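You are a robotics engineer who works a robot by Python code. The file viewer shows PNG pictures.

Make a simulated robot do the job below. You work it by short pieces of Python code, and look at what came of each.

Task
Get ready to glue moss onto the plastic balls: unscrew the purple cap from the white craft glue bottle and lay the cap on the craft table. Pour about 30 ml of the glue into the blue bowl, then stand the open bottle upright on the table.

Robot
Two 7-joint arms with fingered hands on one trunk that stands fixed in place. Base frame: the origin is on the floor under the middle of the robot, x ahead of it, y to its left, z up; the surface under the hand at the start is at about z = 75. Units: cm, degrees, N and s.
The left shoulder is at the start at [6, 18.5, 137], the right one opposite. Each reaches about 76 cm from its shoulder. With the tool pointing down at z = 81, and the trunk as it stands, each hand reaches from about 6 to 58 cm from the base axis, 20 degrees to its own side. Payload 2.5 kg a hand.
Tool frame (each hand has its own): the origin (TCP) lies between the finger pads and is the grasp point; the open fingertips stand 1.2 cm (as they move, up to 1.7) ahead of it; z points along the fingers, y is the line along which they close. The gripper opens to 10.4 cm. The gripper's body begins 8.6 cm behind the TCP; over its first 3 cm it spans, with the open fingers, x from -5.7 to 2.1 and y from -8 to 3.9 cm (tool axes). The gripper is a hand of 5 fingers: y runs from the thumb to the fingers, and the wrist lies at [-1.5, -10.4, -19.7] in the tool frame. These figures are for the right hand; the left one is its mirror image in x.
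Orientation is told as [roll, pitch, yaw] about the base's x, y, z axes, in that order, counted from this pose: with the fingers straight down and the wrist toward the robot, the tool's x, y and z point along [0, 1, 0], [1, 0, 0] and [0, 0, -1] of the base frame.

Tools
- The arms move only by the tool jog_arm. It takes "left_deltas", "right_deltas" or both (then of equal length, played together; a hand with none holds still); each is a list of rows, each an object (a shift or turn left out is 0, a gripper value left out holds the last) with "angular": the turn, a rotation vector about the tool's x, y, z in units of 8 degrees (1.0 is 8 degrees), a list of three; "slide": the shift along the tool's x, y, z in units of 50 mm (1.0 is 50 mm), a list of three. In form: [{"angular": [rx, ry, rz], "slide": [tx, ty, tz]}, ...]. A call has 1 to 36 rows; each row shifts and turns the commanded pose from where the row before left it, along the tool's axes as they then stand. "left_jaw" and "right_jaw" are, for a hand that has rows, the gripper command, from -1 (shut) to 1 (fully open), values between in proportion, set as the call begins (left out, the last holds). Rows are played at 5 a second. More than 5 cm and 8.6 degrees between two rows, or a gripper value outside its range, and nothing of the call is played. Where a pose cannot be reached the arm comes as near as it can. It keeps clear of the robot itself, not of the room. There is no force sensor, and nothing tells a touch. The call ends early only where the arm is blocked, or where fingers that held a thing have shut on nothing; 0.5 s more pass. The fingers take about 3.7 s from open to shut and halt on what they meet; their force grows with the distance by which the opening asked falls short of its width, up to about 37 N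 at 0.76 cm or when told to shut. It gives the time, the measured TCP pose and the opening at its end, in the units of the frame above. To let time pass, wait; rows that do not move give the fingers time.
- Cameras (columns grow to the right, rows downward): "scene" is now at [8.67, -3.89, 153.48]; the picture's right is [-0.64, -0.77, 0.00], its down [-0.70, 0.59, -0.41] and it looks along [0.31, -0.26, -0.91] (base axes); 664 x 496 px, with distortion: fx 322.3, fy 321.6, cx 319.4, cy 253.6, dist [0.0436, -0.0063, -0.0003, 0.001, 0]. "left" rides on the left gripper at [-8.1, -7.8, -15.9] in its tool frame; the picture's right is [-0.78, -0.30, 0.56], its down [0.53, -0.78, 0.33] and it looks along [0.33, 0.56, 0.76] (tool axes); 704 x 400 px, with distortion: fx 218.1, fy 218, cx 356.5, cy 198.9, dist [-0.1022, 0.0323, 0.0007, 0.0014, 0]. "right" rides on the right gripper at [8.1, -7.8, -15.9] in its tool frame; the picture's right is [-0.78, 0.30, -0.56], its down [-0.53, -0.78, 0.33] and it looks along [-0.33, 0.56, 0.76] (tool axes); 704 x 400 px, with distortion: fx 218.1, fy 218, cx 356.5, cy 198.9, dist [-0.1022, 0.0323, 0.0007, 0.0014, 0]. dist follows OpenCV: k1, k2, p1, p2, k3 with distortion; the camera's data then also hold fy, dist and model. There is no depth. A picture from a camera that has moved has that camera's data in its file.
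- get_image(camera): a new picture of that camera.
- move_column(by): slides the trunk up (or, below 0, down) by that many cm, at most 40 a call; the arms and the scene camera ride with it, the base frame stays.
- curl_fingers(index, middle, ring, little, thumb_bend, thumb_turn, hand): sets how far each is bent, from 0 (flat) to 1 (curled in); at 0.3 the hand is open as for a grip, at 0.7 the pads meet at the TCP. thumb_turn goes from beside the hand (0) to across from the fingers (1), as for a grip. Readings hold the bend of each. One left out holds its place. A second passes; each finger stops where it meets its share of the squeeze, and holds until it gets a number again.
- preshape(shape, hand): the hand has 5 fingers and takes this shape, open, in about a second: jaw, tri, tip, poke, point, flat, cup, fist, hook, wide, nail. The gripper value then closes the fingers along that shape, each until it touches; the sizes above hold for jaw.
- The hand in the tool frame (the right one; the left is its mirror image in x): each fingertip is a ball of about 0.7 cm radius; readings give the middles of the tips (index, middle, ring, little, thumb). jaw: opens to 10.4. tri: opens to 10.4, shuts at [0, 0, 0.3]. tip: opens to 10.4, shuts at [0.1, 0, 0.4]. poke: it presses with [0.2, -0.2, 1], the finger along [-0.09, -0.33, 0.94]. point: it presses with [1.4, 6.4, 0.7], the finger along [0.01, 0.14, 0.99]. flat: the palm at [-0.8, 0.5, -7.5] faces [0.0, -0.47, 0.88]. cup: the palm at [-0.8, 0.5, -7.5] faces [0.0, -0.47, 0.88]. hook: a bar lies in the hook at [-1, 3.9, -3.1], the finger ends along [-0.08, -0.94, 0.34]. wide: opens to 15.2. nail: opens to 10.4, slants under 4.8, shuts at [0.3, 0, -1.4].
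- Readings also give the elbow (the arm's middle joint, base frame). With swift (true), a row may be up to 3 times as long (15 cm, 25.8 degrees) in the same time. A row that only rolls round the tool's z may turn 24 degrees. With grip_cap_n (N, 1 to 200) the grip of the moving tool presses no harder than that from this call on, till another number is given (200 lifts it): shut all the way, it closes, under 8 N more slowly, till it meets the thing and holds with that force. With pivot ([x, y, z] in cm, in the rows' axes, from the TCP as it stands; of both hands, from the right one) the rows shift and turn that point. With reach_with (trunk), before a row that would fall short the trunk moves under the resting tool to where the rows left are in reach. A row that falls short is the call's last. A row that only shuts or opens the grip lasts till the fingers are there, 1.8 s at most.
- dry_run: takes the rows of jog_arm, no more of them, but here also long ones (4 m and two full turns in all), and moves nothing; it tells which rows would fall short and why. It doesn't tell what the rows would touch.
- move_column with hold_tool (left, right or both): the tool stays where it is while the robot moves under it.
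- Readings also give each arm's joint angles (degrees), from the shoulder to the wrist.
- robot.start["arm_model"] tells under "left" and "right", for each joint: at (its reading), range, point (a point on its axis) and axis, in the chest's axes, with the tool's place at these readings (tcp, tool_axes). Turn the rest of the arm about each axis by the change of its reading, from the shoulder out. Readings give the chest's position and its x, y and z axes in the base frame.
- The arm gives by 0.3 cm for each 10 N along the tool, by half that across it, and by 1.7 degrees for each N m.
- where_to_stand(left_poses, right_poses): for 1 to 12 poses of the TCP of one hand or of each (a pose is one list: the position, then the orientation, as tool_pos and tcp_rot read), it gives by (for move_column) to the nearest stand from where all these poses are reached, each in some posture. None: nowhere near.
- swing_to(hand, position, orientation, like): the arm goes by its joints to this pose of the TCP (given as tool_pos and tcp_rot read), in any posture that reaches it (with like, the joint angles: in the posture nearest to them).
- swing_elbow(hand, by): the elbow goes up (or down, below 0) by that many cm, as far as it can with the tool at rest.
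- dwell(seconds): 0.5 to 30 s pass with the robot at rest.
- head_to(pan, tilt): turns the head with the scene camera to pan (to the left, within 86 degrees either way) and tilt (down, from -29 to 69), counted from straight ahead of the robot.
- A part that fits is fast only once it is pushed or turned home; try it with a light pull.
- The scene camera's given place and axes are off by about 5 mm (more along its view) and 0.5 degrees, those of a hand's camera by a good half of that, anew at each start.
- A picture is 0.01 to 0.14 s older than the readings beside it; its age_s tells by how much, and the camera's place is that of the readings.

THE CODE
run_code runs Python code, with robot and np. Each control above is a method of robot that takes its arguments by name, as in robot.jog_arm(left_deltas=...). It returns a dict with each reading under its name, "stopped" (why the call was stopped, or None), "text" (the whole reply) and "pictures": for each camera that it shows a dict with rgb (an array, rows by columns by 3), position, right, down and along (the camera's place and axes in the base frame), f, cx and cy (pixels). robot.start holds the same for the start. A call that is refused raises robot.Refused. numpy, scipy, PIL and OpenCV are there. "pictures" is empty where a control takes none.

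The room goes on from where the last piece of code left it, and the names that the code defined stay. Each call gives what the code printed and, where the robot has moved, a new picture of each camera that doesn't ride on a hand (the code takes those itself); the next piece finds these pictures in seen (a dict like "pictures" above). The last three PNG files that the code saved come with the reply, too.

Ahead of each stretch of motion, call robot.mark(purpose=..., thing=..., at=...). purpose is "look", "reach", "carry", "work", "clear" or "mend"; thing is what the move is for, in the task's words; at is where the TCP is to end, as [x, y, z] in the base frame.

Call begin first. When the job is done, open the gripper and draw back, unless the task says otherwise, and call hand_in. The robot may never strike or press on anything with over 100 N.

Request:
begin()

```text
The code runs in /workdir/runs/start0.
t: 0.0
left_tool_pos: [52.08, 5.33, 120.02]
left_tcp_rot: [0.1, 0.2, 0.0]
left_gripper_width: 10.34
left_shape: jaw
left_bend: [0.3, 0.3, 0.3, 0.3, 0.3, 0.97]
left_fingertips: [[-0.64, 5.77, 0.25], [1.07, 5.87, 0.41], [2.8, 5.98, 0.03], [4.34, 5.62, -1.87], [-0.04, -5.9, 0.22]]
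left_joint angles: [55.8, 11.6, -37.3, 98.7, 21.1, -106.3, 40.1]
left_elbow: [29.16, 22.8, 123.53]
right_tool_pos: [34.13, -39.57, 107.18]
right_tcp_rot: [-0.1, 0.0, 0.0]
right_gripper_width: 10.38
right_shape: jaw
right_bend: [0.3, 0.3, 0.3, 0.3, 0.3, 0.97]
right_fingertips: [[0.54, 5.77, 0.31], [-1.2, 5.9, 0.45], [-2.82, 5.87, -0.03], [-4.33, 5.66, -1.85], [0.03, -5.87, 0.16]]
right_joint angles: [-4.3, 117.0, -44.2, 119.1, 7.0, -9.2, 102.1]
right_elbow: [8.14, -43.17, 147.97]
trunk travel left (down, up): [-76.5, 17.5]
chest position: [0.02, -0.05, 137.12]
chest axes: [[1.0, 0.0, 0.0], [0.0, 1.0, 0.0], [0.0, 0.0, 1.0]]
head pan, tilt: [-39.8, 66.1]
at 0 s; pictures: scene
```

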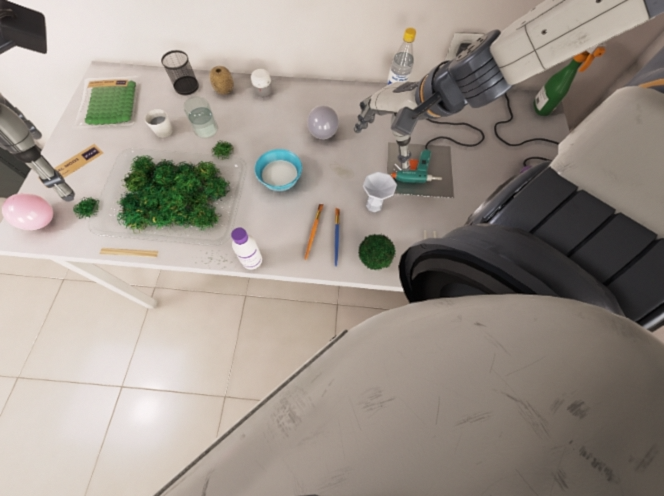

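```python
import numpy as np, cv2, json
from PIL import Image
s=robot.start
print(s.keys())
print(s['arm_model'])
for c in ['scene','left','right']:
    r=robot.get_image(camera=c)
    p=r['pictures'][c]
    print(c,{k:v for k,v in p.items() if k!='rgb'})
    im=Image.fromarray(p['rgb']); im=im.resize((im.width*2,im.height*2),Image.LANCZOS); im.save(c+'.png')
    globals()['P0_'+c]=p
```

```text
dict_keys(['stopped', 'text', 't', 'left_tool_pos', 'left_tcp_rot', 'left_gripper_width', 'left_shape', 'left_bend', 'left_fingertips', 'left_joint angles', 'left_elbow', 'right_tool_pos', 'right_tcp_rot', 'right_gripper_width', 'right_shape', 'right_bend', 'right_fingertips', 'right_joint angles', 'right_elbow', 'trunk travel left (down, up)', 'chest position', 'chest axes', 'head pan, tilt', 'pictures', 'arm_model'])
{'left': {'at': [55.78, 11.57, -37.33, 98.66, 21.14, -106.25, 40.06], 'range': [[-66.0, 170.0], [-23.0, 147.0], [-147.0, 147.0], [2.0, 144.0], [-164.0, 164.0], [-115.0, 115.0], [-172.0, 172.0]], 'point': [[6.0, 12.62, 0.0], [6.0, 18.5, 0.0], [12.56, 20.12, -4.46], [28.97, 22.72, -13.7], [34.22, 17.8, -9.07], [41.64, 6.89, 2.69], [44.95, 6.89, -1.71]], 'axis': [[0.0, -1.0, 0.0], [0.5624, 0.0, 0.8269], [-0.8101, -0.2005, 0.551], [-0.2092, -0.779, -0.5911], [-0.4196, 0.6175, -0.6653], [-0.5137, -0.7658, -0.3868], [-0.601, -0.0004, 0.7992]], 'slides': [False, False, False, False, False, False, False], 'tcp': [52.07, 5.39, -17.05], 'tool_axes': [[-0.0008, 1.0, 0.0], [1.0, 0.0008, -0.001], [-0.001, 0.0, -1.0]]}, 'right': {'at': [-4.27, 117.02, -44.25, 119.12, 6.96, -9.24, 102.13], 'range': [[-66.0, 170.0], [-23.0, 147.0], [-147.0, 147.0], [2.0, 144.0], [-164.0, 164.0], [-115.0, 115.0], [-172.0, 172.0]], 'point': [[6.0, -12.62, 0.0], [6.0, -18.5, 0.0], [6.27, -25.72, 3.67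], [8.25, -43.19, 10.89], [13.68, -43.75, 4.29], [23.7, -40.98, -10.0], [27.01, -40.98, -14.4]], 'axis': [[0.0, -1.0, 0.0], [-0.9972, 0.0, 0.0745], [0.0338, -0.8909, 0.453], [0.7434, 0.3254, 0.5844], [0.5671, 0.1566, -0.8086], [0.7809, 0.21, 0.5883], [0.6018, -0.0003, -0.7986]], 'slides': [False, False, False, False, False, False, False], 'tcp': [34.15, -39.49, -29.73], 'tool_axes': [[0.0003, 1.0, -0.0002], [1.0, -0.0003, 0.0], [0.0, -0.0002, -1.0]]}}
scene {'position': array([  8.67,  -3.89, 153.48]), 'right': array([-0.6402, -0.7682,  0.    ]), 'down': array([-0.7023,  0.5853, -0.4052]), 'along': array([ 0.3112, -0.2594, -0.9142]), 'f': 322.3, 'cx': 319.4, 'cy': 253.6, 'fy': 321.6, 'dist': array([ 0.0436, -0.0063, -0.0003,  0.001 ,  0.    ]), 'model': 'radial', 'age_s': 0.02}
left {'position': array([ 44.16,  -2.66, 135.97]), 'right': array([-0.297 , -0.7763, -0.5561]), 'down': array([-0.7771,  0.5349, -0.3318]), 'along': array([ 0.555 ,  0.3335, -0.7621]), 'f': 218.1, 'cx': 356.5, 'cy': 198.9, 'fy': 218.0, 'dist': array([-0.1022,  0.0323,  0.0007,  0.0014,  0.    ]), 'model': 'radial', 'age_s': 0.016}
right {'position': array([ 26.33, -31.4 , 123.27]), 'right': array([ 0.297 , -0.7758,  0.5568]), 'down': array([-0.7763, -0.5357, -0.3323]), 'along': array([ 0.5561, -0.3335, -0.7613]), 'f': 218.1, 'cx': 356.5, 'cy': 198.9, 'fy': 218.0, 'dist': array([-0.1022,  0.0323,  0.0007,  0.0014,  0.    ]), 'model': 'radial', 'age_s': 0.038}
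at 0 s; pictures: scene.png, left.png, right.png
```

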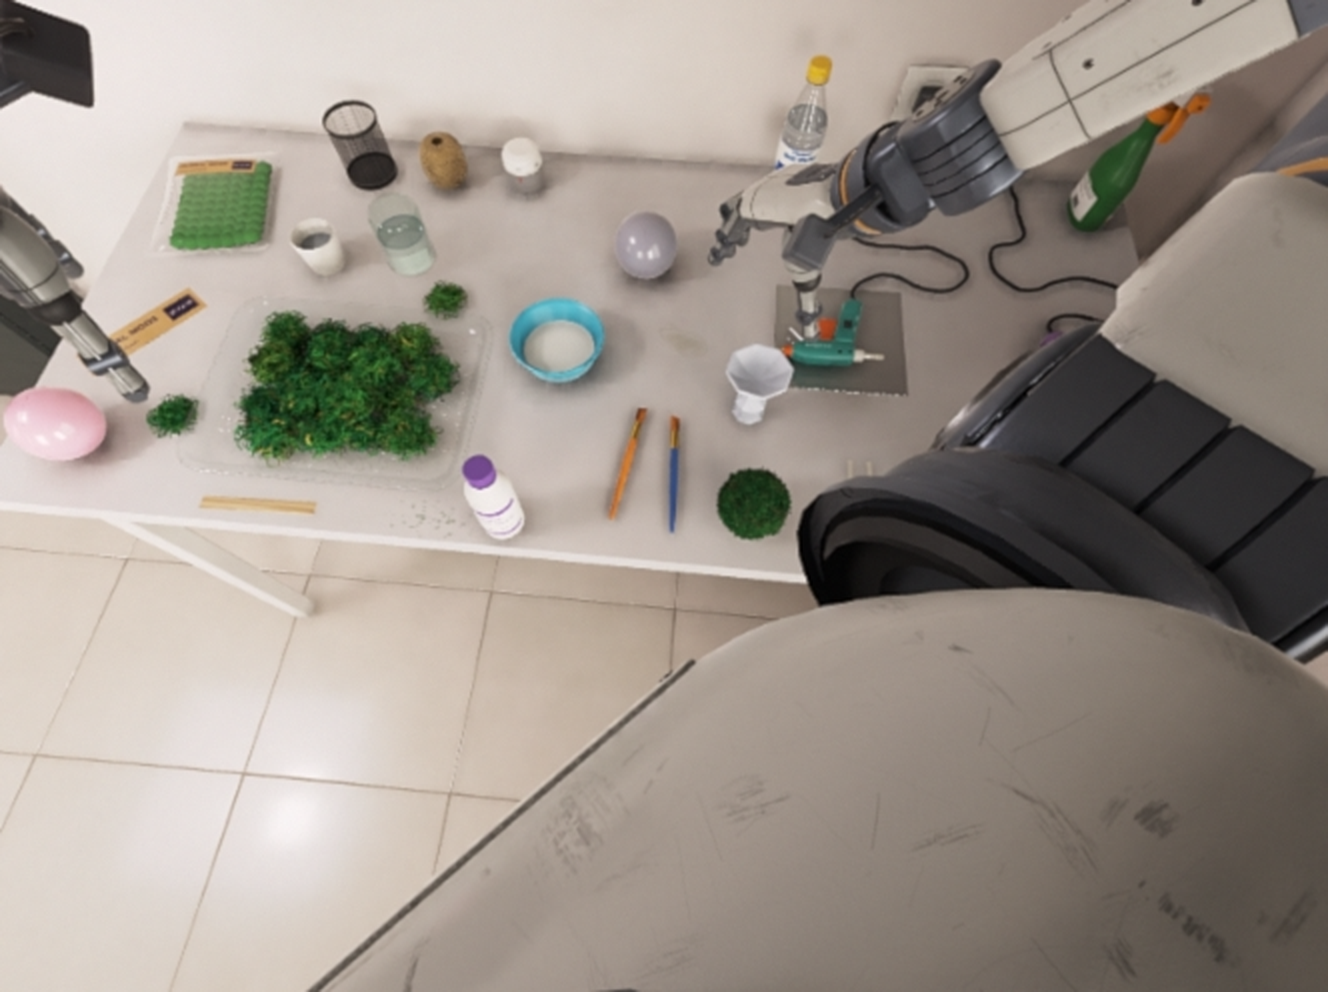

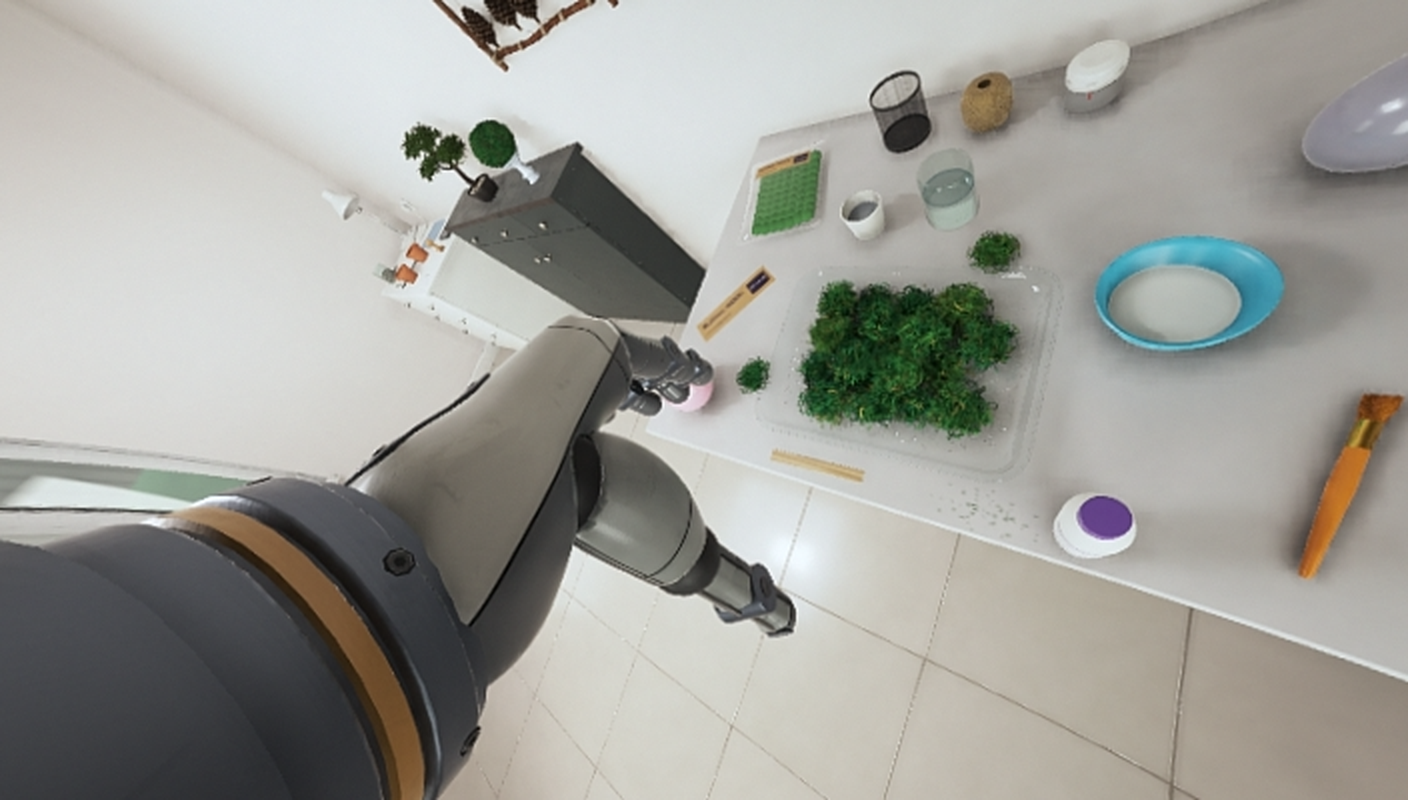

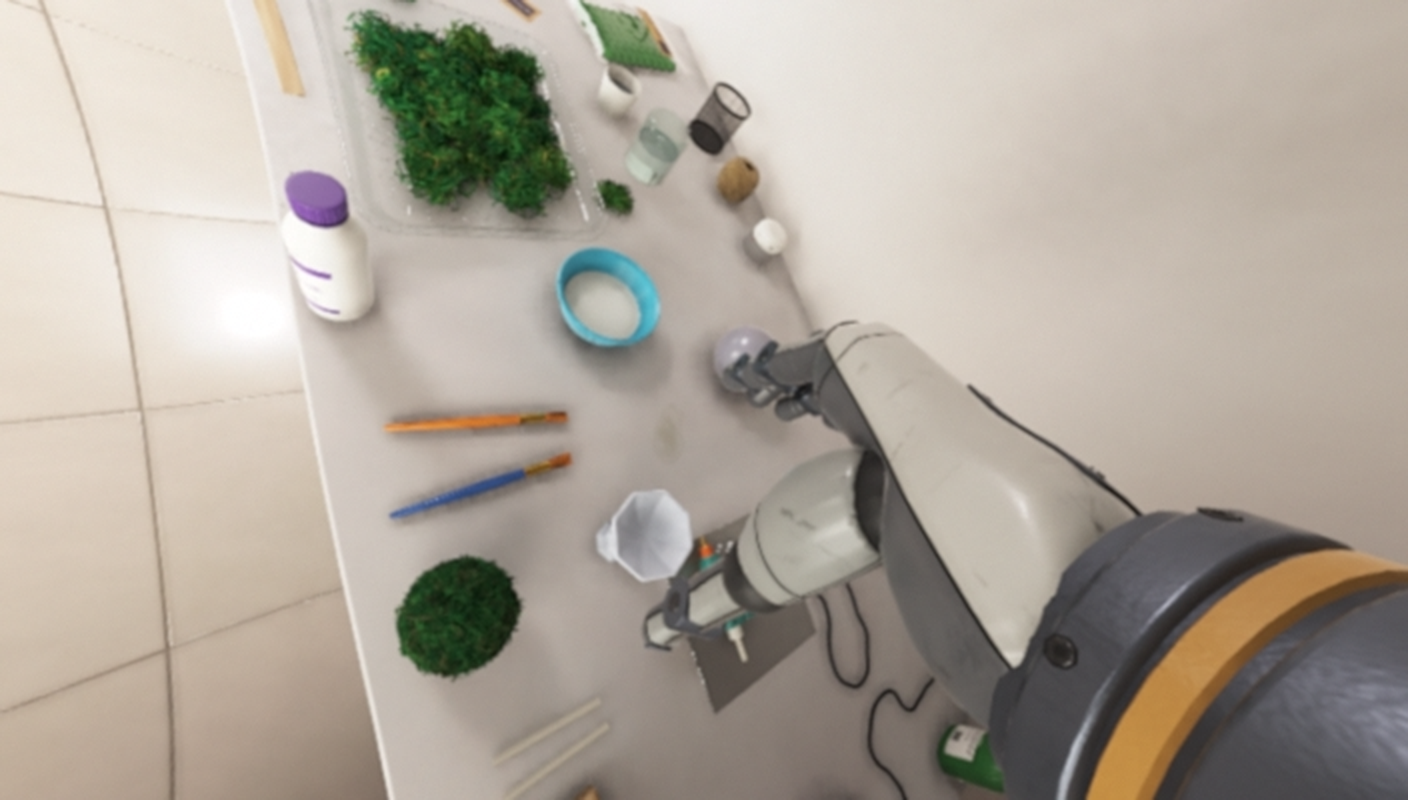

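```python
from scipy.spatial.transform import Rotation as Rot
def K(p): return np.array([[p['f'],0,p['cx']],[0,p.get('fy',p['f']),p['cy']],[0,0,1.]])
def ray(p,u,v):
    x=cv2.undistortPointsIter(np.array([[[u,v]]],float),K(p),np.array(p['dist']),None,None,(cv2.TERM_CRITERIA_COUNT|cv2.TERM_CRITERIA_EPS,100,1e-9))[0,0]
    d=p['right']*x[0]+p['down']*x[1]+p['along']
    return np.array(p['position'],float),d/np.linalg.norm(d)
def onz(p,u,v,z):
    o,d=ray(p,u,v); return o+d*(z-o[2])/d[2]
def proj(p,X):
    X=np.atleast_2d(np.array(X,float))-p['position']
    c=np.stack([X@p['right'],X@p['down'],X@p['along']],1)
    uv,_=cv2.projectPoints(c,np.zeros(3),np.zeros(3),K(p),np.array(p['dist']))
    return uv[:,0]
def tri(obs):
    A=np.zeros((3,3));b=np.zeros(3);rs=[]
    for p,u,v in obs:
        o,d=ray(p,u,v);M=np.eye(3)-np.outer(d,d);A+=M;b+=M@o;rs.append((o,M))
    X=np.linalg.solve(A,b)
    return X,[float(np.linalg.norm(M@(X-o))) for o,M in rs]
def crop(p,u0,v0,u1,v1,k=8,name=None,pts=None,grid=True):
    im=np.array(Image.fromarray(p['rgb'][v0:v1,u0:u1]).resize(((u1-u0)*k,(v1-v0)*k),Image.BICUBIC))
    if grid:
      st=10 if (u1-u0)<=160 else 50
      for u in range((u0//st+1)*st,u1,st):
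        x=int((u-u0+.5)*k); cv2.line(im,(x,0),(x,8),(255,0,0),1); cv2.putText(im,str(u),(x-12,20),0,.4,(255,0,0),1)
      for v in range((v0//st+1)*st,v1,st):
        y=int((v-v0+.5)*k); cv2.line(im,(0,y),(8,y),(255,0,0),1); cv2.putText(im,str(v),(10,y+4),0,.4,(255,0,0),1)
    if pts is not None:
        for q in pts:
            if abs(q[0])<5000 and abs(q[1])<5000: cv2.circle(im,(int(round((q[0]-u0+.5)*k)),int(round((q[1]-v0+.5)*k))),1,(255,0,0),-1)
    if name: Image.fromarray(im).save(name)
    return im
crop(P0_scene,210,135,330,285,7,'a.png')
crop(P0_left,510,105,660,295,6,'b.png')
crop(P0_right,125,70,345,190,6,'c.png')
```

```text
at 0 s; pictures: a.png, b.png, c.png
```

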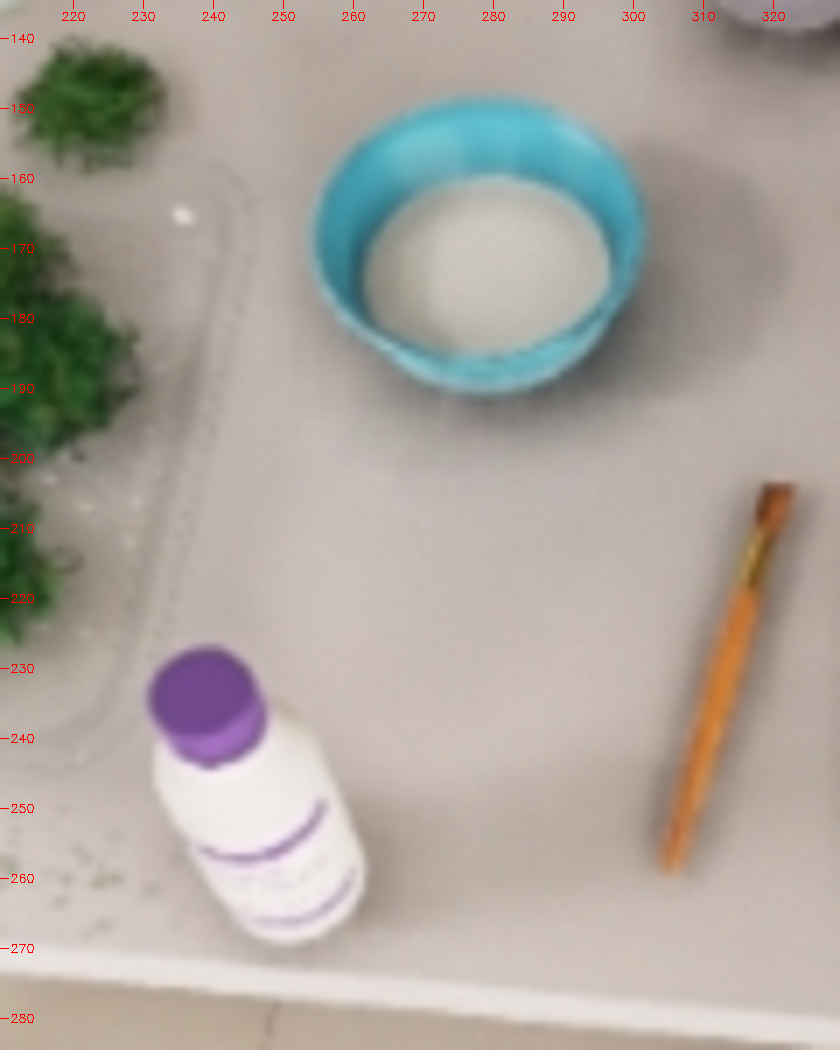

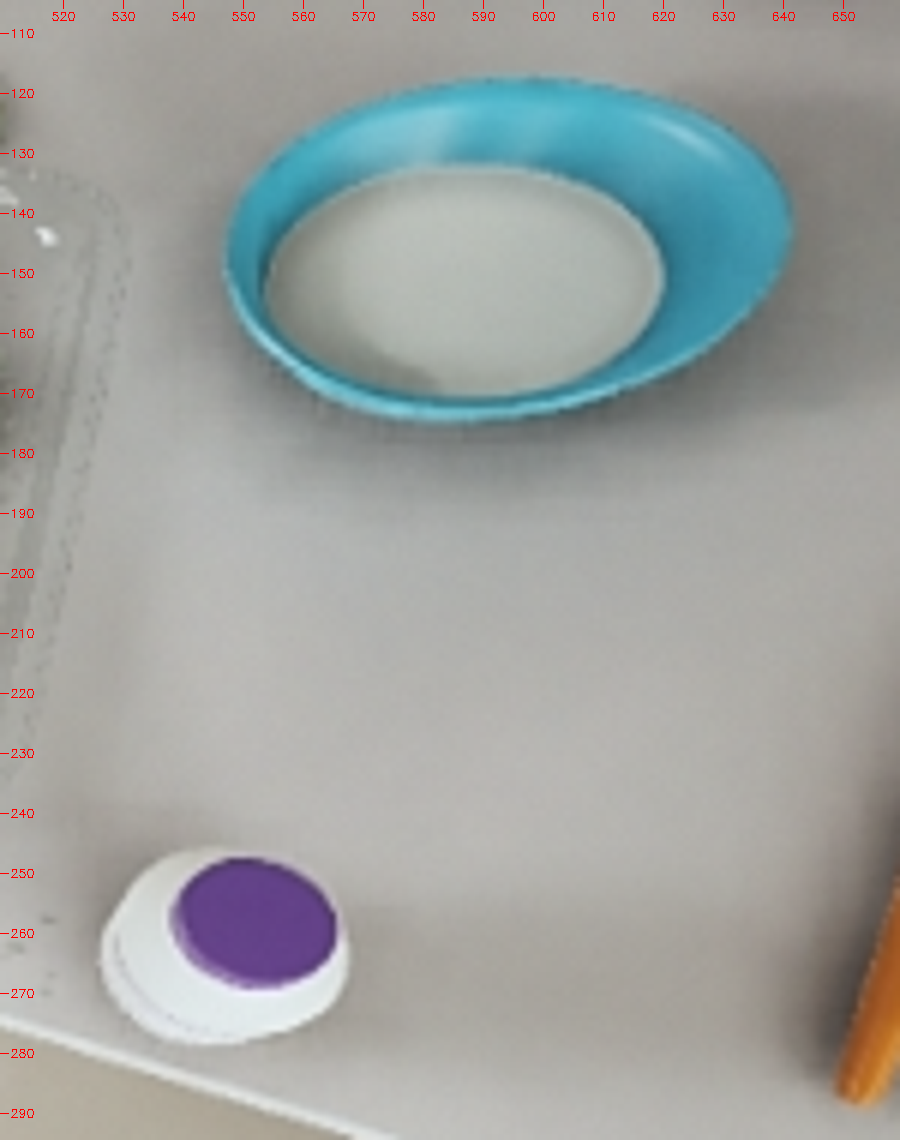

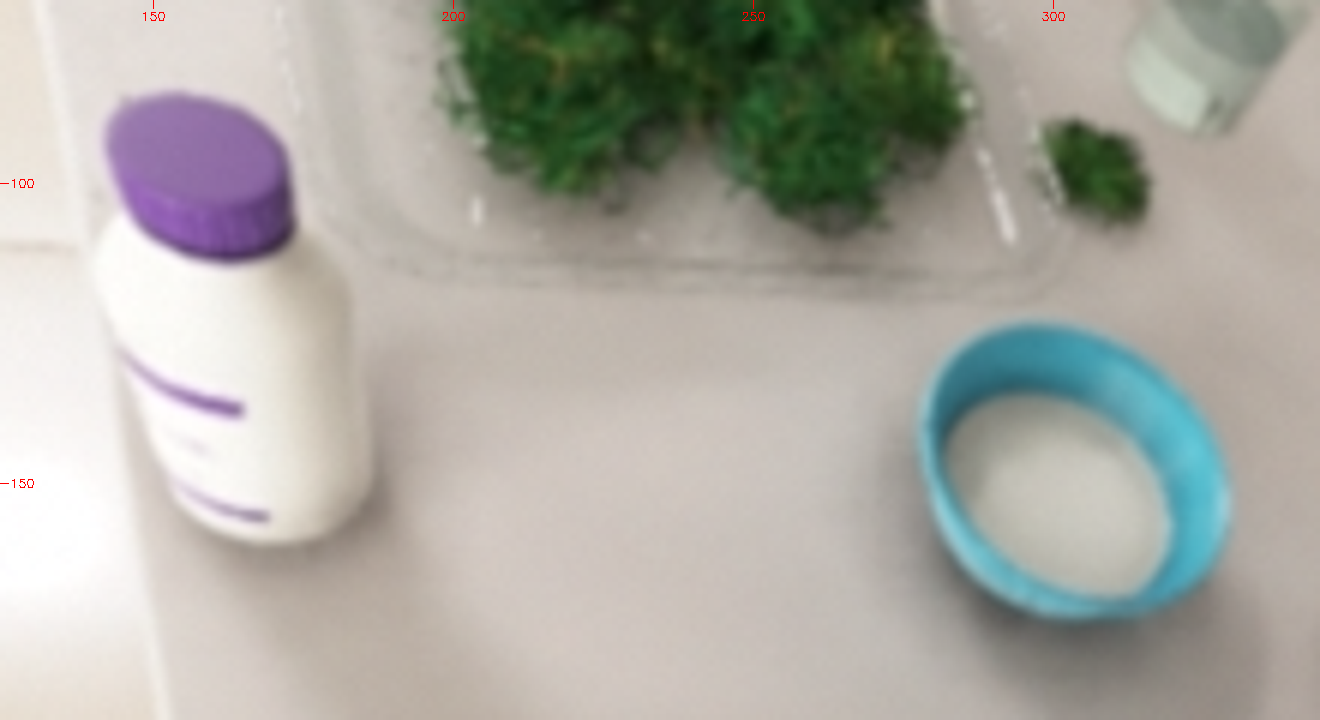

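```python
S,L,R=P0_scene,P0_left,P0_right
print('cap top',tri([(S,238.3,233.3),(L,552.3,257.8),(R,157.2,94)]))
print('orange brush end',tri([(S,305.5,258.5),(L,652.5,287.5),(R,193,213.5)]))
print('orange brush tip',tri([(S,320.8,204),(L,691,197.5),(R,283,208)]))
print('bowl liq',tri([(S,279.3,174.5),(L,586,152),(R,300.5,152)]))
for n,(u,v) in dict(edge1=(210,270.5),edge2=(328,278),edge0=(0,252),edge3=(400,287),back1=(92,62),back2=(380,84),right=(560,95),right2=(568,130)).items(): print(n,onz(S,u,v,75))
def ring(p,pts,z): return np.array([onz(p,u,v,z) for u,v in pts])
def circ(X):
    A=np.c_[2*X[:,0],2*X[:,1],np.ones(len(X))];c=np.linalg.lstsq(A,(X[:,:2]**2).sum(1),rcond=None)[0]
    r=np.sqrt(c[2]+c[0]**2+c[1]**2);return np.round([c[0],c[1],r,np.std(np.linalg.norm(X[:,:2]-c[:2],axis=1))],2)
def cpts(pts,u0,v0,k): return [(u0+x/k-.5,v0+y/k-.5) for x,y in pts]
rimS=cpts([(313,235),(335,165),(400,113),(480,96),(570,112),(630,165),(648,225),(628,292),(560,345),(480,360),(400,352),(335,305)],210,135,7)
rimL=cpts([(224,270),(260,185),(350,118),(520,75),(650,92),(750,145),(793,225),(750,320),(620,395),(460,423),(330,398),(250,340)],510,105,6)
rimR=cpts([(918,430),(945,360),(1030,320),(1120,342),(1200,410),(1232,495),(1210,570),(1130,608),(1040,590),(960,530)],125,70,6)
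liqS=cpts([(365,280),(385,225),(440,184),(495,175),(550,187),(595,225),(611,270),(380,325)],210,135,7)
liqL=cpts([(265,285),(300,220),(380,177),(470,163),(570,175),(640,218),(665,280),(630,350),(550,390),(300,348)],510,105,6)
liqR=cpts([(945,450),(975,405),(1030,392),(1100,412),(1155,465),(1173,525),(1150,580),(1110,598)],125,70,6)
for z in [79,80,81,82]:
    print('rim',z,circ(ring(S,rimS,z)),circ(ring(L,rimL,z)),circ(ring(R,rimR,z)))
for z in [75,76,77,78]:
    print('liq',z,circ(ring(S,liqS,z)),circ(ring(L,liqL,z)),circ(ring(R,liqR,z)))
```

```text
cap top (array([ 45.39457189, -11.04180573,  90.66039235]), [0.2647741984774572, 0.23620101631897633, 0.19655634556912127])
orange brush end (array([ 36.60940985, -22.14898868,  75.7571361 ]), [0.24422852434199208, 0.22403593597678373, 0.21013709918998255])
orange brush tip (array([ 47.14135683, -36.12567252,  75.42144542]), [0.29708609637946465, 0.18821184437356597, 0.2276173226484008])
bowl liq (array([ 61.56242352, -32.42422253,  77.65523409]), [0.4598656774025156, 0.2642123714296371, 0.2717988927618113])
edge1 [49.85382598 -1.29160426 75.        ]
edge2 [ 28.6739488  -23.44838312  75.        ]
edge0 [88.59696998 37.02405462 75.        ]
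edge3 [ 15.15627532 -35.91647981  75.        ]
back1 [142.13918158 -12.08379699  75.        ]
back2 [ 70.9318477  -82.68891009  75.        ]
right [  28.70162854 -123.1624222    75.        ]
right2 [  18.33309883 -112.21221003   75.        ]
rim 79 [ 62.5  -33.38   6.82   0.08] [ 62.45 -33.02   6.89   0.14] [ 6.318e+01 -3.238e+01  6.970e+00  5.000e-02]
rim 80 [ 61.78 -32.99   6.73   0.08] [ 62.13 -32.49   6.77   0.14] [ 6.235e+01 -3.236e+01  6.810e+00  5.000e-02]
rim 81 [ 61.06 -32.59   6.64   0.08] [ 61.8  -31.95   6.65   0.14] [ 6.152e+01 -3.234e+01  6.650e+00  5.000e-02]
rim 82 [ 60.34 -32.19   6.55   0.08] [ 61.48 -31.42   6.53   0.14] [ 6.069e+01 -3.232e+01  6.490e+00  5.000e-02]
liq 75 [ 6.321e+01 -3.372e+01  5.200e+00  3.000e-02] [ 62.94 -33.78   5.29   0.09] [ 6.410e+01 -3.248e+01  5.400e+00  6.000e-02]
liq 76 [ 6.251e+01 -3.334e+01  5.130e+00  3.000e-02] [ 62.63 -33.27   5.2    0.09] [ 6.332e+01 -3.246e+01  5.290e+00  6.000e-02]
liq 77 [ 6.182e+01 -3.296e+01  5.070e+00  3.000e-02] [ 62.33 -32.76   5.11   0.09] [ 6.254e+01 -3.244e+01  5.170e+00  5.000e-02]
liq 78 [ 6.112e+01 -3.258e+01  5.000e+00  3.000e-02] [ 62.02 -32.25   5.03   0.09] [ 6.176e+01 -3.242e+01  5.060e+00  5.000e-02]
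at 0 s; pictures: none, as the robot has not moved
```

```python
def circle3(c,r,z,n=60):
    a=np.linspace(0,2*np.pi,n,endpoint=False);return np.c_[c[0]+r*np.cos(a),c[1]+r*np.sin(a),np.full(n,z)]
def avg(cam,n=8):
    ps=[robot.get_image(camera=cam)['pictures'][cam] for i in range(n)]
    p=dict(ps[-1]);p['f32']=np.mean([q['rgb'].astype(np.float32) for q in ps],0);p['rgb']=p['f32'].round().astype(np.uint8);return p
S,L,R=avg('scene'),avg('left'),avg('right')
B=np.array([45.4,-11.05])
prof=[(1.75,90.66),(1.75,88.8),(2.9,85.5),(2.9,75.6)]
X=np.vstack([circle3(B,r,z) for r,z in prof])
ims=[crop(S,220,220,275,275,10,pts=proj(S,X)),crop(L,520,235,575,290,10,pts=proj(L,X)),crop(R,112,68,222,178,5,pts=proj(R,X))]
Image.fromarray(np.hstack(ims)).save('a.png')
print('goblet top',tri([(S,379.5,185),(R,325.5,267)]))
print('goblet base',onz(S,374,205,75))
print('lilac',tri([(S,323,122),(R,372,179)]))
print('mossball',tri([(S,377,251.5),(R,229,308)]))
print('water bottle cap', onz(S,409.5,33,100))
for n,(u,v) in dict(t1=(243,160),t2=(226,241),t3=(90,233),t4=(120,150)).items(): print(n,onz(S,u,v,78))
print('tray corner',tri([(S,235.5,165.3),(L,517,143.7),(R,291,103)]))
print('blue brush',onz(S,337,208,75.5),onz(S,336,265,75.5))
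crop(S,345,60,480,180,7,'b.png')
```

```text
goblet top (array([ 36.96135443, -47.1973359 ,  85.22596698]), [0.16052946291315492, 0.16052946291315978])
goblet base [ 37.08620339 -47.80280523  75.        ]
lilac (array([ 63.42870072, -50.85225314,  83.77157963]), [0.05285645461301789, 0.052856454613019396])
mossball (array([ 24.96500109, -36.04585437,  80.11064059]), [0.09097547145532418, 0.09097547145534222])
water bottle cap [ 59.26260533 -75.64620166 100.        ]
t1 [ 71.69221173 -27.33907128  78.        ]
t2 [52.66298835 -8.9522056  78.        ]
t3 [76.8585109  16.58047272 78.        ]
t4 [97.26965645 -1.71338249 78.        ]
tray corner (array([ 70.44837265, -23.53182858,  80.43620874]), [0.9129930119860733, 0.49968223887568375, 0.4501623365675798])
blue brush [ 42.86772207 -38.85368165  75.5       ] [ 29.9460232  -27.25392747  75.5       ]
at 0 s; pictures: a.png, b.png
```

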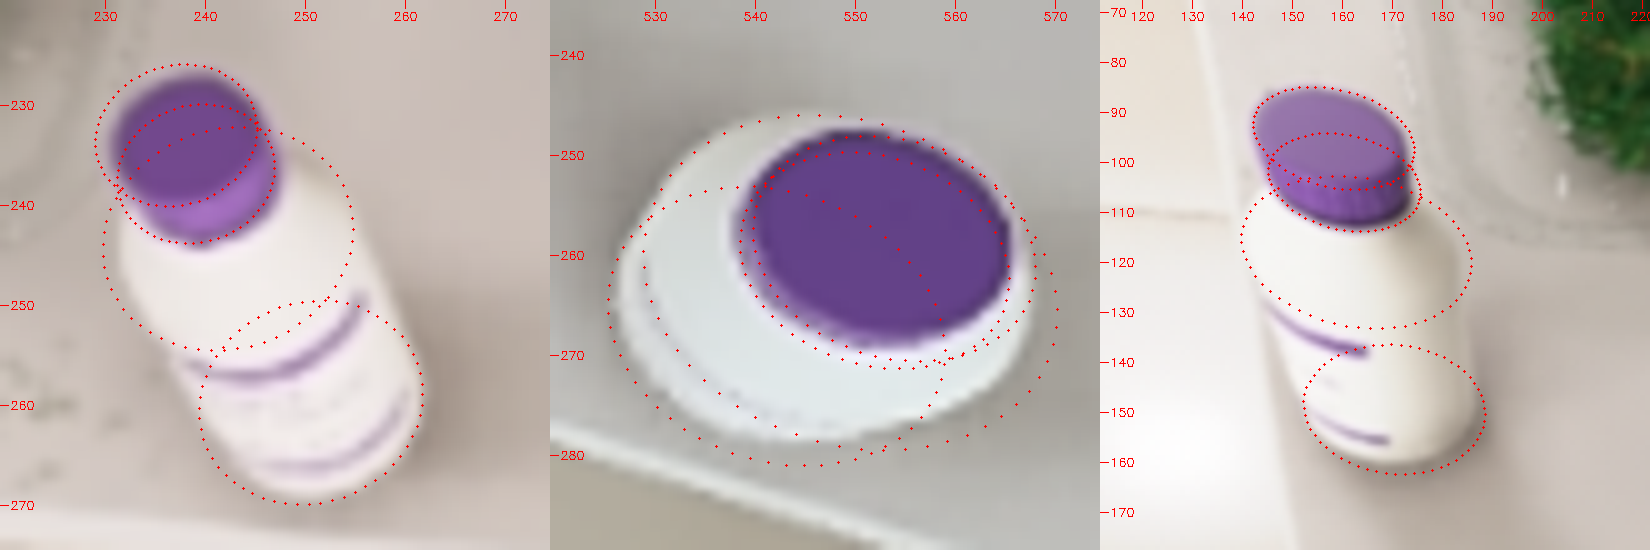

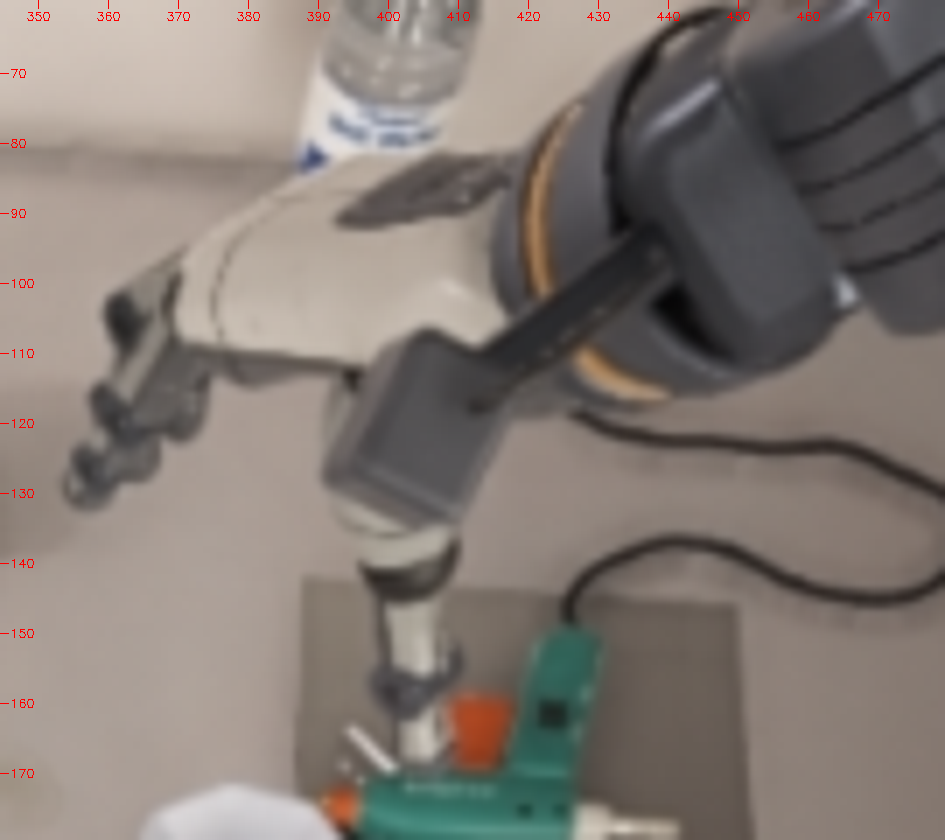

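```python
from scipy.optimize import least_squares
AM=robot.start['arm_model']
R0=np.array([[0,1,0],[1,0,0],[0,0,-1.]]).T
def rpy2R(rpy): return Rot.from_euler('xyz',rpy,degrees=True).as_matrix()@R0
def R2rpy(M): return Rot.from_matrix(M@R0.T).as_euler('xyz',degrees=True)
def fk(h,q,cz=137.0):
    m=AM[h];M=np.eye(3);t=np.zeros(3);pts=[]
    for i in range(7):
        a=np.array(m['axis'][i]);a/=np.linalg.norm(a);p=np.array(m['point'][i])
        pts.append(M@p+t)
        Ri=Rot.from_rotvec(a*np.radians(q[i]-m['at'][i])).as_matrix()
        t=M@(p-Ri@p)+t;M=M@Ri
    o=np.array([0,0,cz])
    return M@np.array(m['tcp'])+t+o,M@np.array(m['tool_axes']).T,np.array(pts)+o
def ik(h,p,M,q0,cz,w=0.002):
    rg=np.array(AM[h]['range'])
    def f(q):
        a,b,_=fk(h,q,cz);return np.r_[a-p,20*Rot.from_matrix(b@M.T).as_rotvec(),w*(q-q0)]
    r=least_squares(f,np.clip(q0,rg[:,0]+2.1,rg[:,1]-2.1),bounds=(rg[:,0]+2,rg[:,1]-2))
    return r.x,np.linalg.norm(r.fun[:6])
def hd(a): return np.array([np.cos(np.radians(a)),np.sin(np.radians(a)),0])
UP=np.array([0,0,1.])
def side(a):
    z=hd(a);return np.c_[UP,np.cross(z,UP),z]
np.set_printoptions(precision=2,suppress=True,linewidth=160)
for cz in [125,120,115]:
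    print('cz',cz)
    for a in [30,45,60]:
        q,e=ik('right',np.r_[B,83]+hd(a),side(a),np.array([0,25,0,80,0,0,0.]),cz);print(' R',a,q.round(),round(e,2),fk('right',q,cz)[2][3],R2rpy(side(a)))
    q=np.array([55.8,40,-37.3,70,21.1,-70,40.1])
    for g in [60,40,0,-40,-80,-100,-120,-140]:
        q,e=ik('left',np.r_[B,90],rpy2R([0,0,g]),np.r_[55.8,50,-37.3,70,q[4],-50,q[6]],cz);print(' L',g,q.round(),round(e,2),fk('left',q,cz)[2][3])
```

```text
cz 125
 R 30 [ -7.  -3. -11.  62.  28.  40.  63.] 0.0 [  4.46 -16.51  98.04] [ 90.   0. -60.]
 R 45 [ -5.  11. -23.  62.  26.  37.  77.] 0.0 [  5.65 -22.72  98.25] [ 90.   0. -45.]
 R 60 [  3.  22. -35.  57.  19.  40.  95.] 0.0 [  8.95 -27.35  99.58] [ 90.   0. -30.]
 L 60 [  65.  -21.  -90.   49.   38. -103.  130.] 1.82 [ 28.21   6.95 114.69]
 L 40 [  59.  -19.  -84.   55.   23. -101.  111.] 0.0 [ 27.47   7.72 112.52]
 L 0 [ 56.  -2. -82.  80.  18. -85.  80.] 0.0 [ 28.43  15.7  110.09]
 L -40 [ 55.   9. -77.  85.  34. -61.  36.] 0.0 [ 28.24  20.85 109.74]
 L -80 [ 51.   5. -60.  69.  64. -63. -32.] 0.0 [ 27.7   18.93 108.82]
 L -100 [ 55.  -2. -56.  52.  74. -72. -62.] 0.0 [ 28.74  15.75 110.57]
 L -120 [ 64. -16. -50.  21.  76. -82. -94.] 0.01 [ 29.59   9.59 115.13]
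 L -140 [  71.  -21.  -70.    9.   95.  -86. -114.] 1.97 [ 29.38   7.06 117.53]
cz 120
 R 30 [-14.  -4. -10.  80.  34.  29.  53.] 0.0 [  1.3  -16.32  93.42] [ 90.   0. -60.]
 R 45 [-11.  13. -20.  81.  35.  26.  66.] 0.0 [  2.86 -24.08  93.69] [ 90.   0. -45.]
 R 60 [ -2.  29. -34.  77.  30.  29.  86.] 0.0 [  6.86 -30.52  95.75] [ 90.   0. -30.]
 L 60 [  73.  -21.  -90.   53.   46. -108.  131.] 1.37 [ 29.39   6.95 112.74]
 L 40 [  68.  -18.  -85.   62.   32. -106.  113.] 0.0 [ 29.33   8.46 110.61]
 L 0 [ 64.  -1. -83.  86.  27. -90.  82.] 0.0 [ 30.41  16.1  108.53]
 L -40 [ 61.  10. -76.  90.  39. -67.  38.] 0.0 [ 29.75  21.31 107.31]
 L -80 [ 57.   6. -61.  74.  67. -68. -26.] 0.0 [ 29.11  19.77 105.95]
 L -100 [ 60.   0. -58.  59.  77. -76. -55.] 0.0 [ 29.92  16.92 107.41]
 L -120 [ 66. -10. -55.  36.  82. -86. -83.] 0.0 [ 30.56  12.17 110.51]
 L -140 [  77.  -21.  -75.   10.  103.  -91. -111.] 1.21 [ 29.97   7.01 114.84]
cz 115
 R 30 [-19.  -8.  -7.  95.  38.  18.  43.] 0.0 [ -0.79 -14.6   89.08] [ 90.   0. -60.]
 R 45 [-16.  12. -15.  96.  42.  15.  56.] 0.0 [  0.72 -23.7   88.95] [ 90.   0. -45.]
 R 60 [ -6.  33. -30.  92.  40.  20.  77.] 0.0 [  5.32 -32.34  91.73] [ 90.   0. -30.]
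 L 60 [  81.  -21.  -90.   55.   54. -112.  131.] 1.12 [ 30.19   6.95 111.19]
 L 40 [  76.  -17.  -85.   65.   41. -110.  115.] 0.0 [ 30.61   8.8  109.22]
 L 0 [ 73.  -1. -83.  89.  36. -94.  84.] 0.0 [ 31.86  16.24 107.32]
 L -40 [ 68.  10. -74.  93.  45. -72.  39.] 0.0 [ 31.07  21.44 105.2 ]
 L -80 [ 62.   7. -60.  78.  70. -72. -22.] 0.0 [ 30.41  20.11 103.4 ]
 L -100 [ 65.   1. -58.  63.  81. -79. -49.] 0.0 [ 31.03  17.49 104.72]
 L -120 [ 71.  -8. -56.  42.  86. -90. -76.] 0.0 [ 31.44  13.21 107.39]
 L -140 [  82.  -21.  -75.   11.  106.  -96. -107.] 0.74 [ 30.36   7.01 112.24]
at 0 s; pictures: none, as the robot has not moved
```

```python
BW=np.array([61.8,-32.5])
def pourR(psi,al,th): return Rot.from_rotvec(np.cross(UP,hd(psi))*np.radians(th)).as_matrix()@side(psi-al)
cz=121
for psi,al in [(45,0),(45,20),(50,40),(30,10)]:
    print(psi,al)
    q=np.array([-5,25,-30,78,30,28,76.])
    for th,lz in [(0,95),(30,92),(60,88),(80,85),(95,84),(115,84)]:
        M=pourR(psi,al,th);n=np.array([0,-np.sin(np.radians(al)),np.cos(np.radians(al))])
        lip=np.array([7.3,0,-1])+1.3*n
        p=np.r_[BW,lz]-M@lip-hd(psi)*(1 if th>45 else 8 if th>10 else 12)
        q0=q.copy();q0[1]=max(q0[1],30)
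        q,e=ik('right',p,M,q0,cz);J=fk('right',q,cz)[2];print('  ',th,q.round(),round(e,2),'tcp',p,'el',J[3],'wr',J[5])
state=dict(robot.start)
cmd={h:(np.array(state[h+'_tool_pos'],float),rpy2R(state[h+'_tcp_rot'])) for h in ['left','right']}
def torows(start,poses):
    p,M=start;rows=[]
    for p2,M2 in poses:
        rows.append({'slide':(M.T@(p2-p)/5).tolist(),'angular':(np.degrees(Rot.from_matrix(M.T@M2).as_rotvec())/8).tolist()});p,M=p2,M2
    return rows
def slerp(M1,M2,s): return M1@Rot.from_rotvec(Rot.from_matrix(M1.T@M2).as_rotvec()*s).as_matrix()
def line(a,b,n=None,ds=3.,da=7.):
    if n is None: n=int(max(1,np.ceil(np.linalg.norm(b[0]-a[0])/ds),np.ceil(np.degrees(Rot.from_matrix(a[1].T@b[1]).magnitude())/da)))
    return [(a[0]+(b[0]-a[0])*s,slerp(a[1],b[1],s)) for s in np.arange(1,n+1)/n]
pre=(np.r_[B,99]-8*hd(52),side(52))
r=robot.dry_run(right_deltas=torows(cmd['right'],line(cmd['right'],pre)))
print(r)
```

```text
45 0
   0 [ 23.  44. -40.  30.  23.  52. 127.] 0.01 tcp [ 53.1 -41.2  87.7] el [ 15.32 -36.47 103.02] wr [ 31.76 -47.75  86.21]
   30 [ 18.  62. -44.  64.  19.  12. 121.] 0.0 tcp [ 53.38 -40.92  85.83] el [ 11.73 -41.68 108.23] wr [ 33.38 -46.15  94.4 ]
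   60 [ 41.  59. -59.  73.  40. -31.  87.] 0.0 tcp [ 56.52 -37.78  84.61] el [ 16.91 -40.72 110.03] wr [ 41.23 -38.29 100.94]
   80 [ 51.  52. -64.  70.  36. -53.  78.] 0.0 tcp [ 55.97 -38.33  84.03] el [ 20.41 -38.77 110.29] wr [ 45.12 -34.4  103.2 ]
   95 [ 58.  44. -69.  63.  34. -67.  71.] 0.0 tcp [ 55.97 -38.33  84.94] el [ 23.92 -36.02 110.75] wr [ 48.74 -30.78 104.72]
   115 [ 67.  28. -76.  42.  30. -80.  59.] 0.0 tcp [ 56.5  -37.8   87.36] el [ 29.02 -29.53 111.97] wr [ 54.05 -25.47 105.87]
45 20
   0 [  4.  37. -12.  59.  45.  27.  89.] 0.0 tcp [ 53.3  -41.48  87.7 ] el [  9.31 -34.61  99.49] wr [ 31.   -40.35  86.2 ]
   30 [-1. 29.  9. 76. 20. -8. 74.] 0.0 tcp [ 53.58 -41.2   85.86] el [  7.74 -31.94  97.56] wr [ 32.17 -39.18  92.04]
   60 [ 12.  22.   3.  80.  -9. -38.  70.] 0.0 tcp [ 56.74 -38.05  84.66] el [ 12.99 -28.91  97.  ] wr [ 38.81 -32.54  96.87]
   80 [ 18.  24.  -6.  79. -17. -53.  64.] 0.0 tcp [ 56.21 -38.58  84.09] el [ 15.54 -29.23  98.04] wr [ 41.61 -29.74  98.56]
   95 [ 25.  23. -14.  75. -22. -64.  58.] 0.0 tcp [ 56.21 -38.57  85.  ] el [ 18.36 -28.8   99.22] wr [ 44.36 -26.99 100.03]
   115 [ 37.  20. -23.  64. -29. -76.  48.] 0.0 tcp [ 56.76 -38.02  87.41] el [ 22.8  -26.84 101.47] wr [ 48.56 -22.79 101.61]
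50 40
   0 [ 5. 19. 10. 63. 46. 20. 64.] 0.0 tcp [ 54.24 -42.51  87.7 ] el [ 10.16 -27.51  95.81] wr [ 32.99 -35.65  86.2 ]
   30 [ 7.  8. 26. 71. 25.  3. 40.] 0.0 tcp [ 54.51 -42.19  85.94] el [ 11.1  -23.1   94.81] wr [ 33.5  -35.04  88.84]
   60 [20. -9. 40. 73. -6. -5. 17.] 0.0 tcp [ 57.41 -38.73  84.81] el [ 16.56 -15.67  96.23] wr [ 38.03 -29.64  91.33]
   80 [ 25. -14.  48.  73. -23.  -5.   5.] 0.0 tcp [ 56.97 -39.26  84.26] el [ 18.58 -13.21  97.61] wr [ 39.23 -28.21  92.26]
   95 [ 32. -20.  56.  73. -38.  -3.  -5.] 0.0 tcp [ 57.01 -39.21  85.17] el [ 20.76 -10.76  99.66] wr [ 40.67 -26.5   93.66]
   115 [ 25. -11.  28.  72. -82. -26.  38.] 0.0 tcp [ 57.54 -38.57  87.57] el [ 18.81 -14.27  97.52] wr [ 43.1  -23.6   95.81]
30 10
   0 [-5. 26.  3. 72. 45. 21. 74.] 0.0 tcp [ 51.22 -38.81  87.7 ] el [  5.83 -30.31  96.63] wr [ 29.11 -35.74  86.2 ]
   30 [ -3.  13.  21.  89.  11. -21.  69.] 0.0 tcp [ 51.56 -38.61  85.84] el [  6.59 -25.25  94.78] wr [ 30.84 -34.74  93.34]
   60 [ 14.  14.   7.  85. -15. -53.  72.] 0.0 tcp [ 55.41 -36.39  84.62] el [ 14.22 -25.44  96.15] wr [ 39.8  -29.56  99.13]
   80 [ 23.  18.  -4.  78. -19. -70.  68.] 0.0 tcp [ 54.75 -36.77  84.04] el [ 18.06 -26.58  98.14] wr [ 43.96 -27.16 101.13]
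   95 [ 34.  18. -13.  68. -22. -81.  63.] 0.0 tcp [ 54.75 -36.77  84.95] el [ 21.97 -26.26 100.55] wr [ 47.92 -24.87 102.63]
   115 [ 51.  12. -22.  43. -27. -88.  56.] 0.0 tcp [ 55.41 -36.39  87.37] el [ 27.86 -23.29 105.76] wr [ 53.81 -21.47 103.97]
{'stopped': None, 'text': 'every row is in reach\nright fingertips at the last pose, as now bent (base frame): [[45.2, -20.6, 99.7], [45.4, -20.6, 98.0], [45.1, -20.9, 96.3], [43.8, -22.2, 94.8], [36.0, -13.5, 99.2]]', 'every row is in reach': '', 'right fingertips at the last pose, as now bent (base frame)': [[45.2, -20.6, 99.7], [45.4, -20.6, 98.0], [45.1, -20.9, 96.3], [43.8, -22.2, 94.8], [36.0, -13.5, 99.2]], 'pictures': {}}
at 0 s; pictures: scene
```

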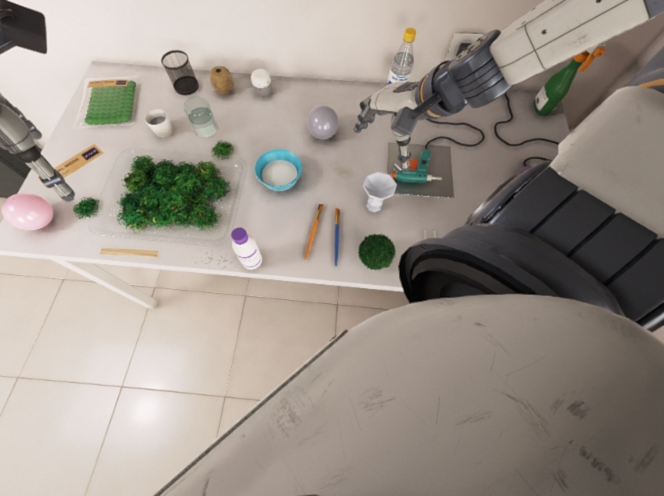

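```python
def show(r,hands=('left','right')):
    print('t',r.get('t'),'stopped',r.get('stopped'),'chest',r.get('chest position'))
    for h in hands:
        if h+'_tool_pos' in r: print(h,r[h+'_tool_pos'],r[h+'_tcp_rot'],'w',r[h+'_gripper_width'],'q',r[h+'_joint angles'],'el',r[h+'_elbow'],'\n   tips',r[h+'_fingertips'],r[h+'_bend'],'| cmd',cmd[h][0],R2rpy(cmd[h][1]))
def meas(h): return (np.array(state[h+'_tool_pos'],float),rpy2R(state[h+'_tcp_rot']))
def go(left=None,right=None,dry=False,quiet=False,**kw):
    a={}
    if left is not None: a['left_deltas']=torows(cmd['left'],left)
    if right is not None: a['right_deltas']=torows(cmd['right'],right)
    if dry: 
        t=robot.dry_run(**a)['text']
        if not quiet: print(t)
        return t.startswith('every row is in reach')
    r=robot.jog_arm(**a,**kw);state.update(r)
    if left is not None: cmd['left']=left[-1]
    if right is not None: cmd['right']=right[-1]
    if not quiet: show(r)
    if r['stopped']: print(r['text'])
    return r
def ease(a,b,n):
    s=np.arange(1,n+1)/n;s=0.5*s+0.5*(3*s**2-2*s**3)
    return [(a[0]+(b[0]-a[0])*t,slerp(a[1],b[1],t)) for t in s]
preL=(np.r_[B,116],rpy2R([0,0,-105]))
pl,pr=ease(cmd['left'],preL,18),ease(cmd['right'],pre,18)
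if go(left=pl,right=pr,dry=True):
    robot.mark(purpose='reach',thing='white craft glue bottle and its purple cap',at=[46.0,-10.3,83.0])
    r=robot.preshape(shape='tri',hand='left');state.update(r)
    r=go(left=pl,right=pr,left_jaw=0.2)
    print(r['text'])
```

```text
every row is in reach
left fingertips at the last pose, as now bent (base frame): [[43.3, -16.5, 115.7], [45.0, -17.0, 115.6], [46.6, -17.5, 116.0], [48.1, -17.6, 117.9], [46.9, -5.3, 115.8]]
right fingertips at the last pose, as now bent (base frame): [[45.3, -20.6, 99.7], [45.4, -20.6, 98.0], [45.2, -20.9, 96.3], [43.8, -22.3, 94.8], [36.0, -13.5, 99.1]]
t 8.1 stopped None chest [0.02, -0.05, 137.13]
left [45.4, -11.06, 115.85] [0.3, 0.0, -104.9] w 6.25 q [67.9, -2.2, -50.3, 60.4, 79.0, -88.2, -53.1] el [31.37, 15.88, 128.31] 
   tips [[-0.86, 3.76, 0.4], [0.96, 3.79, 0.36], [2.56, -0.7, -5.55], [3.74, -0.79, -6.19], [0.01, -3.84, 0.29]] [0.46, 0.46, 0.95, 0.96, 0.46, 0.99] | cmd [ 45.4  -11.05 116.  ] [   0.    0. -105.]
right [40.54, -17.15, 99.2] [90.0, -0.2, -38.1] w 10.38 q [37.8, 47.8, -118.2, 82.3, 100.7, 78.4, 62.5] el [17.2, -37.19, 121.21] 
   tips [[0.54, 5.77, 0.31], [-1.2, 5.9, 0.45], [-2.82, 5.87, -0.03], [-4.33, 5.66, -1.85], [0.03, -5.87, 0.16]] [0.3, 0.3, 0.3, 0.3, 0.3, 0.97] | cmd [ 40.47 -17.35  99.  ] [ 90.   0. -38.]
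t: 8.1
left_tool_pos: [45.4, -11.06, 115.85]
left_tcp_rot: [0.3, 0.0, -104.9]
left_gripper_width: 6.25
left_shape: tri
left_bend: [0.46, 0.46, 0.95, 0.96, 0.46, 0.99]
left_fingertips: [[-0.86, 3.76, 0.4], [0.96, 3.79, 0.36], [2.56, -0.7, -5.55], [3.74, -0.79, -6.19], [0.01, -3.84, 0.29]]
left_joint angles: [67.9, -2.2, -50.3, 60.4, 79.0, -88.2, -53.1]
left_elbow: [31.37, 15.88, 128.31]
right_tool_pos: [40.54, -17.15, 99.2]
right_tcp_rot: [90.0, -0.2, -38.1]
right_gripper_width: 10.38
right_shape: jaw
right_bend: [0.3, 0.3, 0.3, 0.3, 0.3, 0.97]
right_fingertips: [[0.54, 5.77, 0.31], [-1.2, 5.9, 0.45], [-2.82, 5.87, -0.03], [-4.33, 5.66, -1.85], [0.03, -5.87, 0.16]]
right_joint angles: [37.8, 47.8, -118.2, 82.3, 100.7, 78.4, 62.5]
right_elbow: [17.2, -37.19, 121.21]
left joints allow a turn about the tool's z of: [20.0, -160.0]
right joints allow a turn about the tool's z of: [70.0, -60.0]
trunk travel left (down, up): [-76.5, 17.5]
chest position: [0.02, -0.05, 137.13]
chest axes: [[1.0, 0.0, 0.0], [0.0, 1.0, 0.0], [0.0, 0.0, 1.0]]
head pan, tilt: [-39.8, 66.1]
at 8 s; pictures: scene
```

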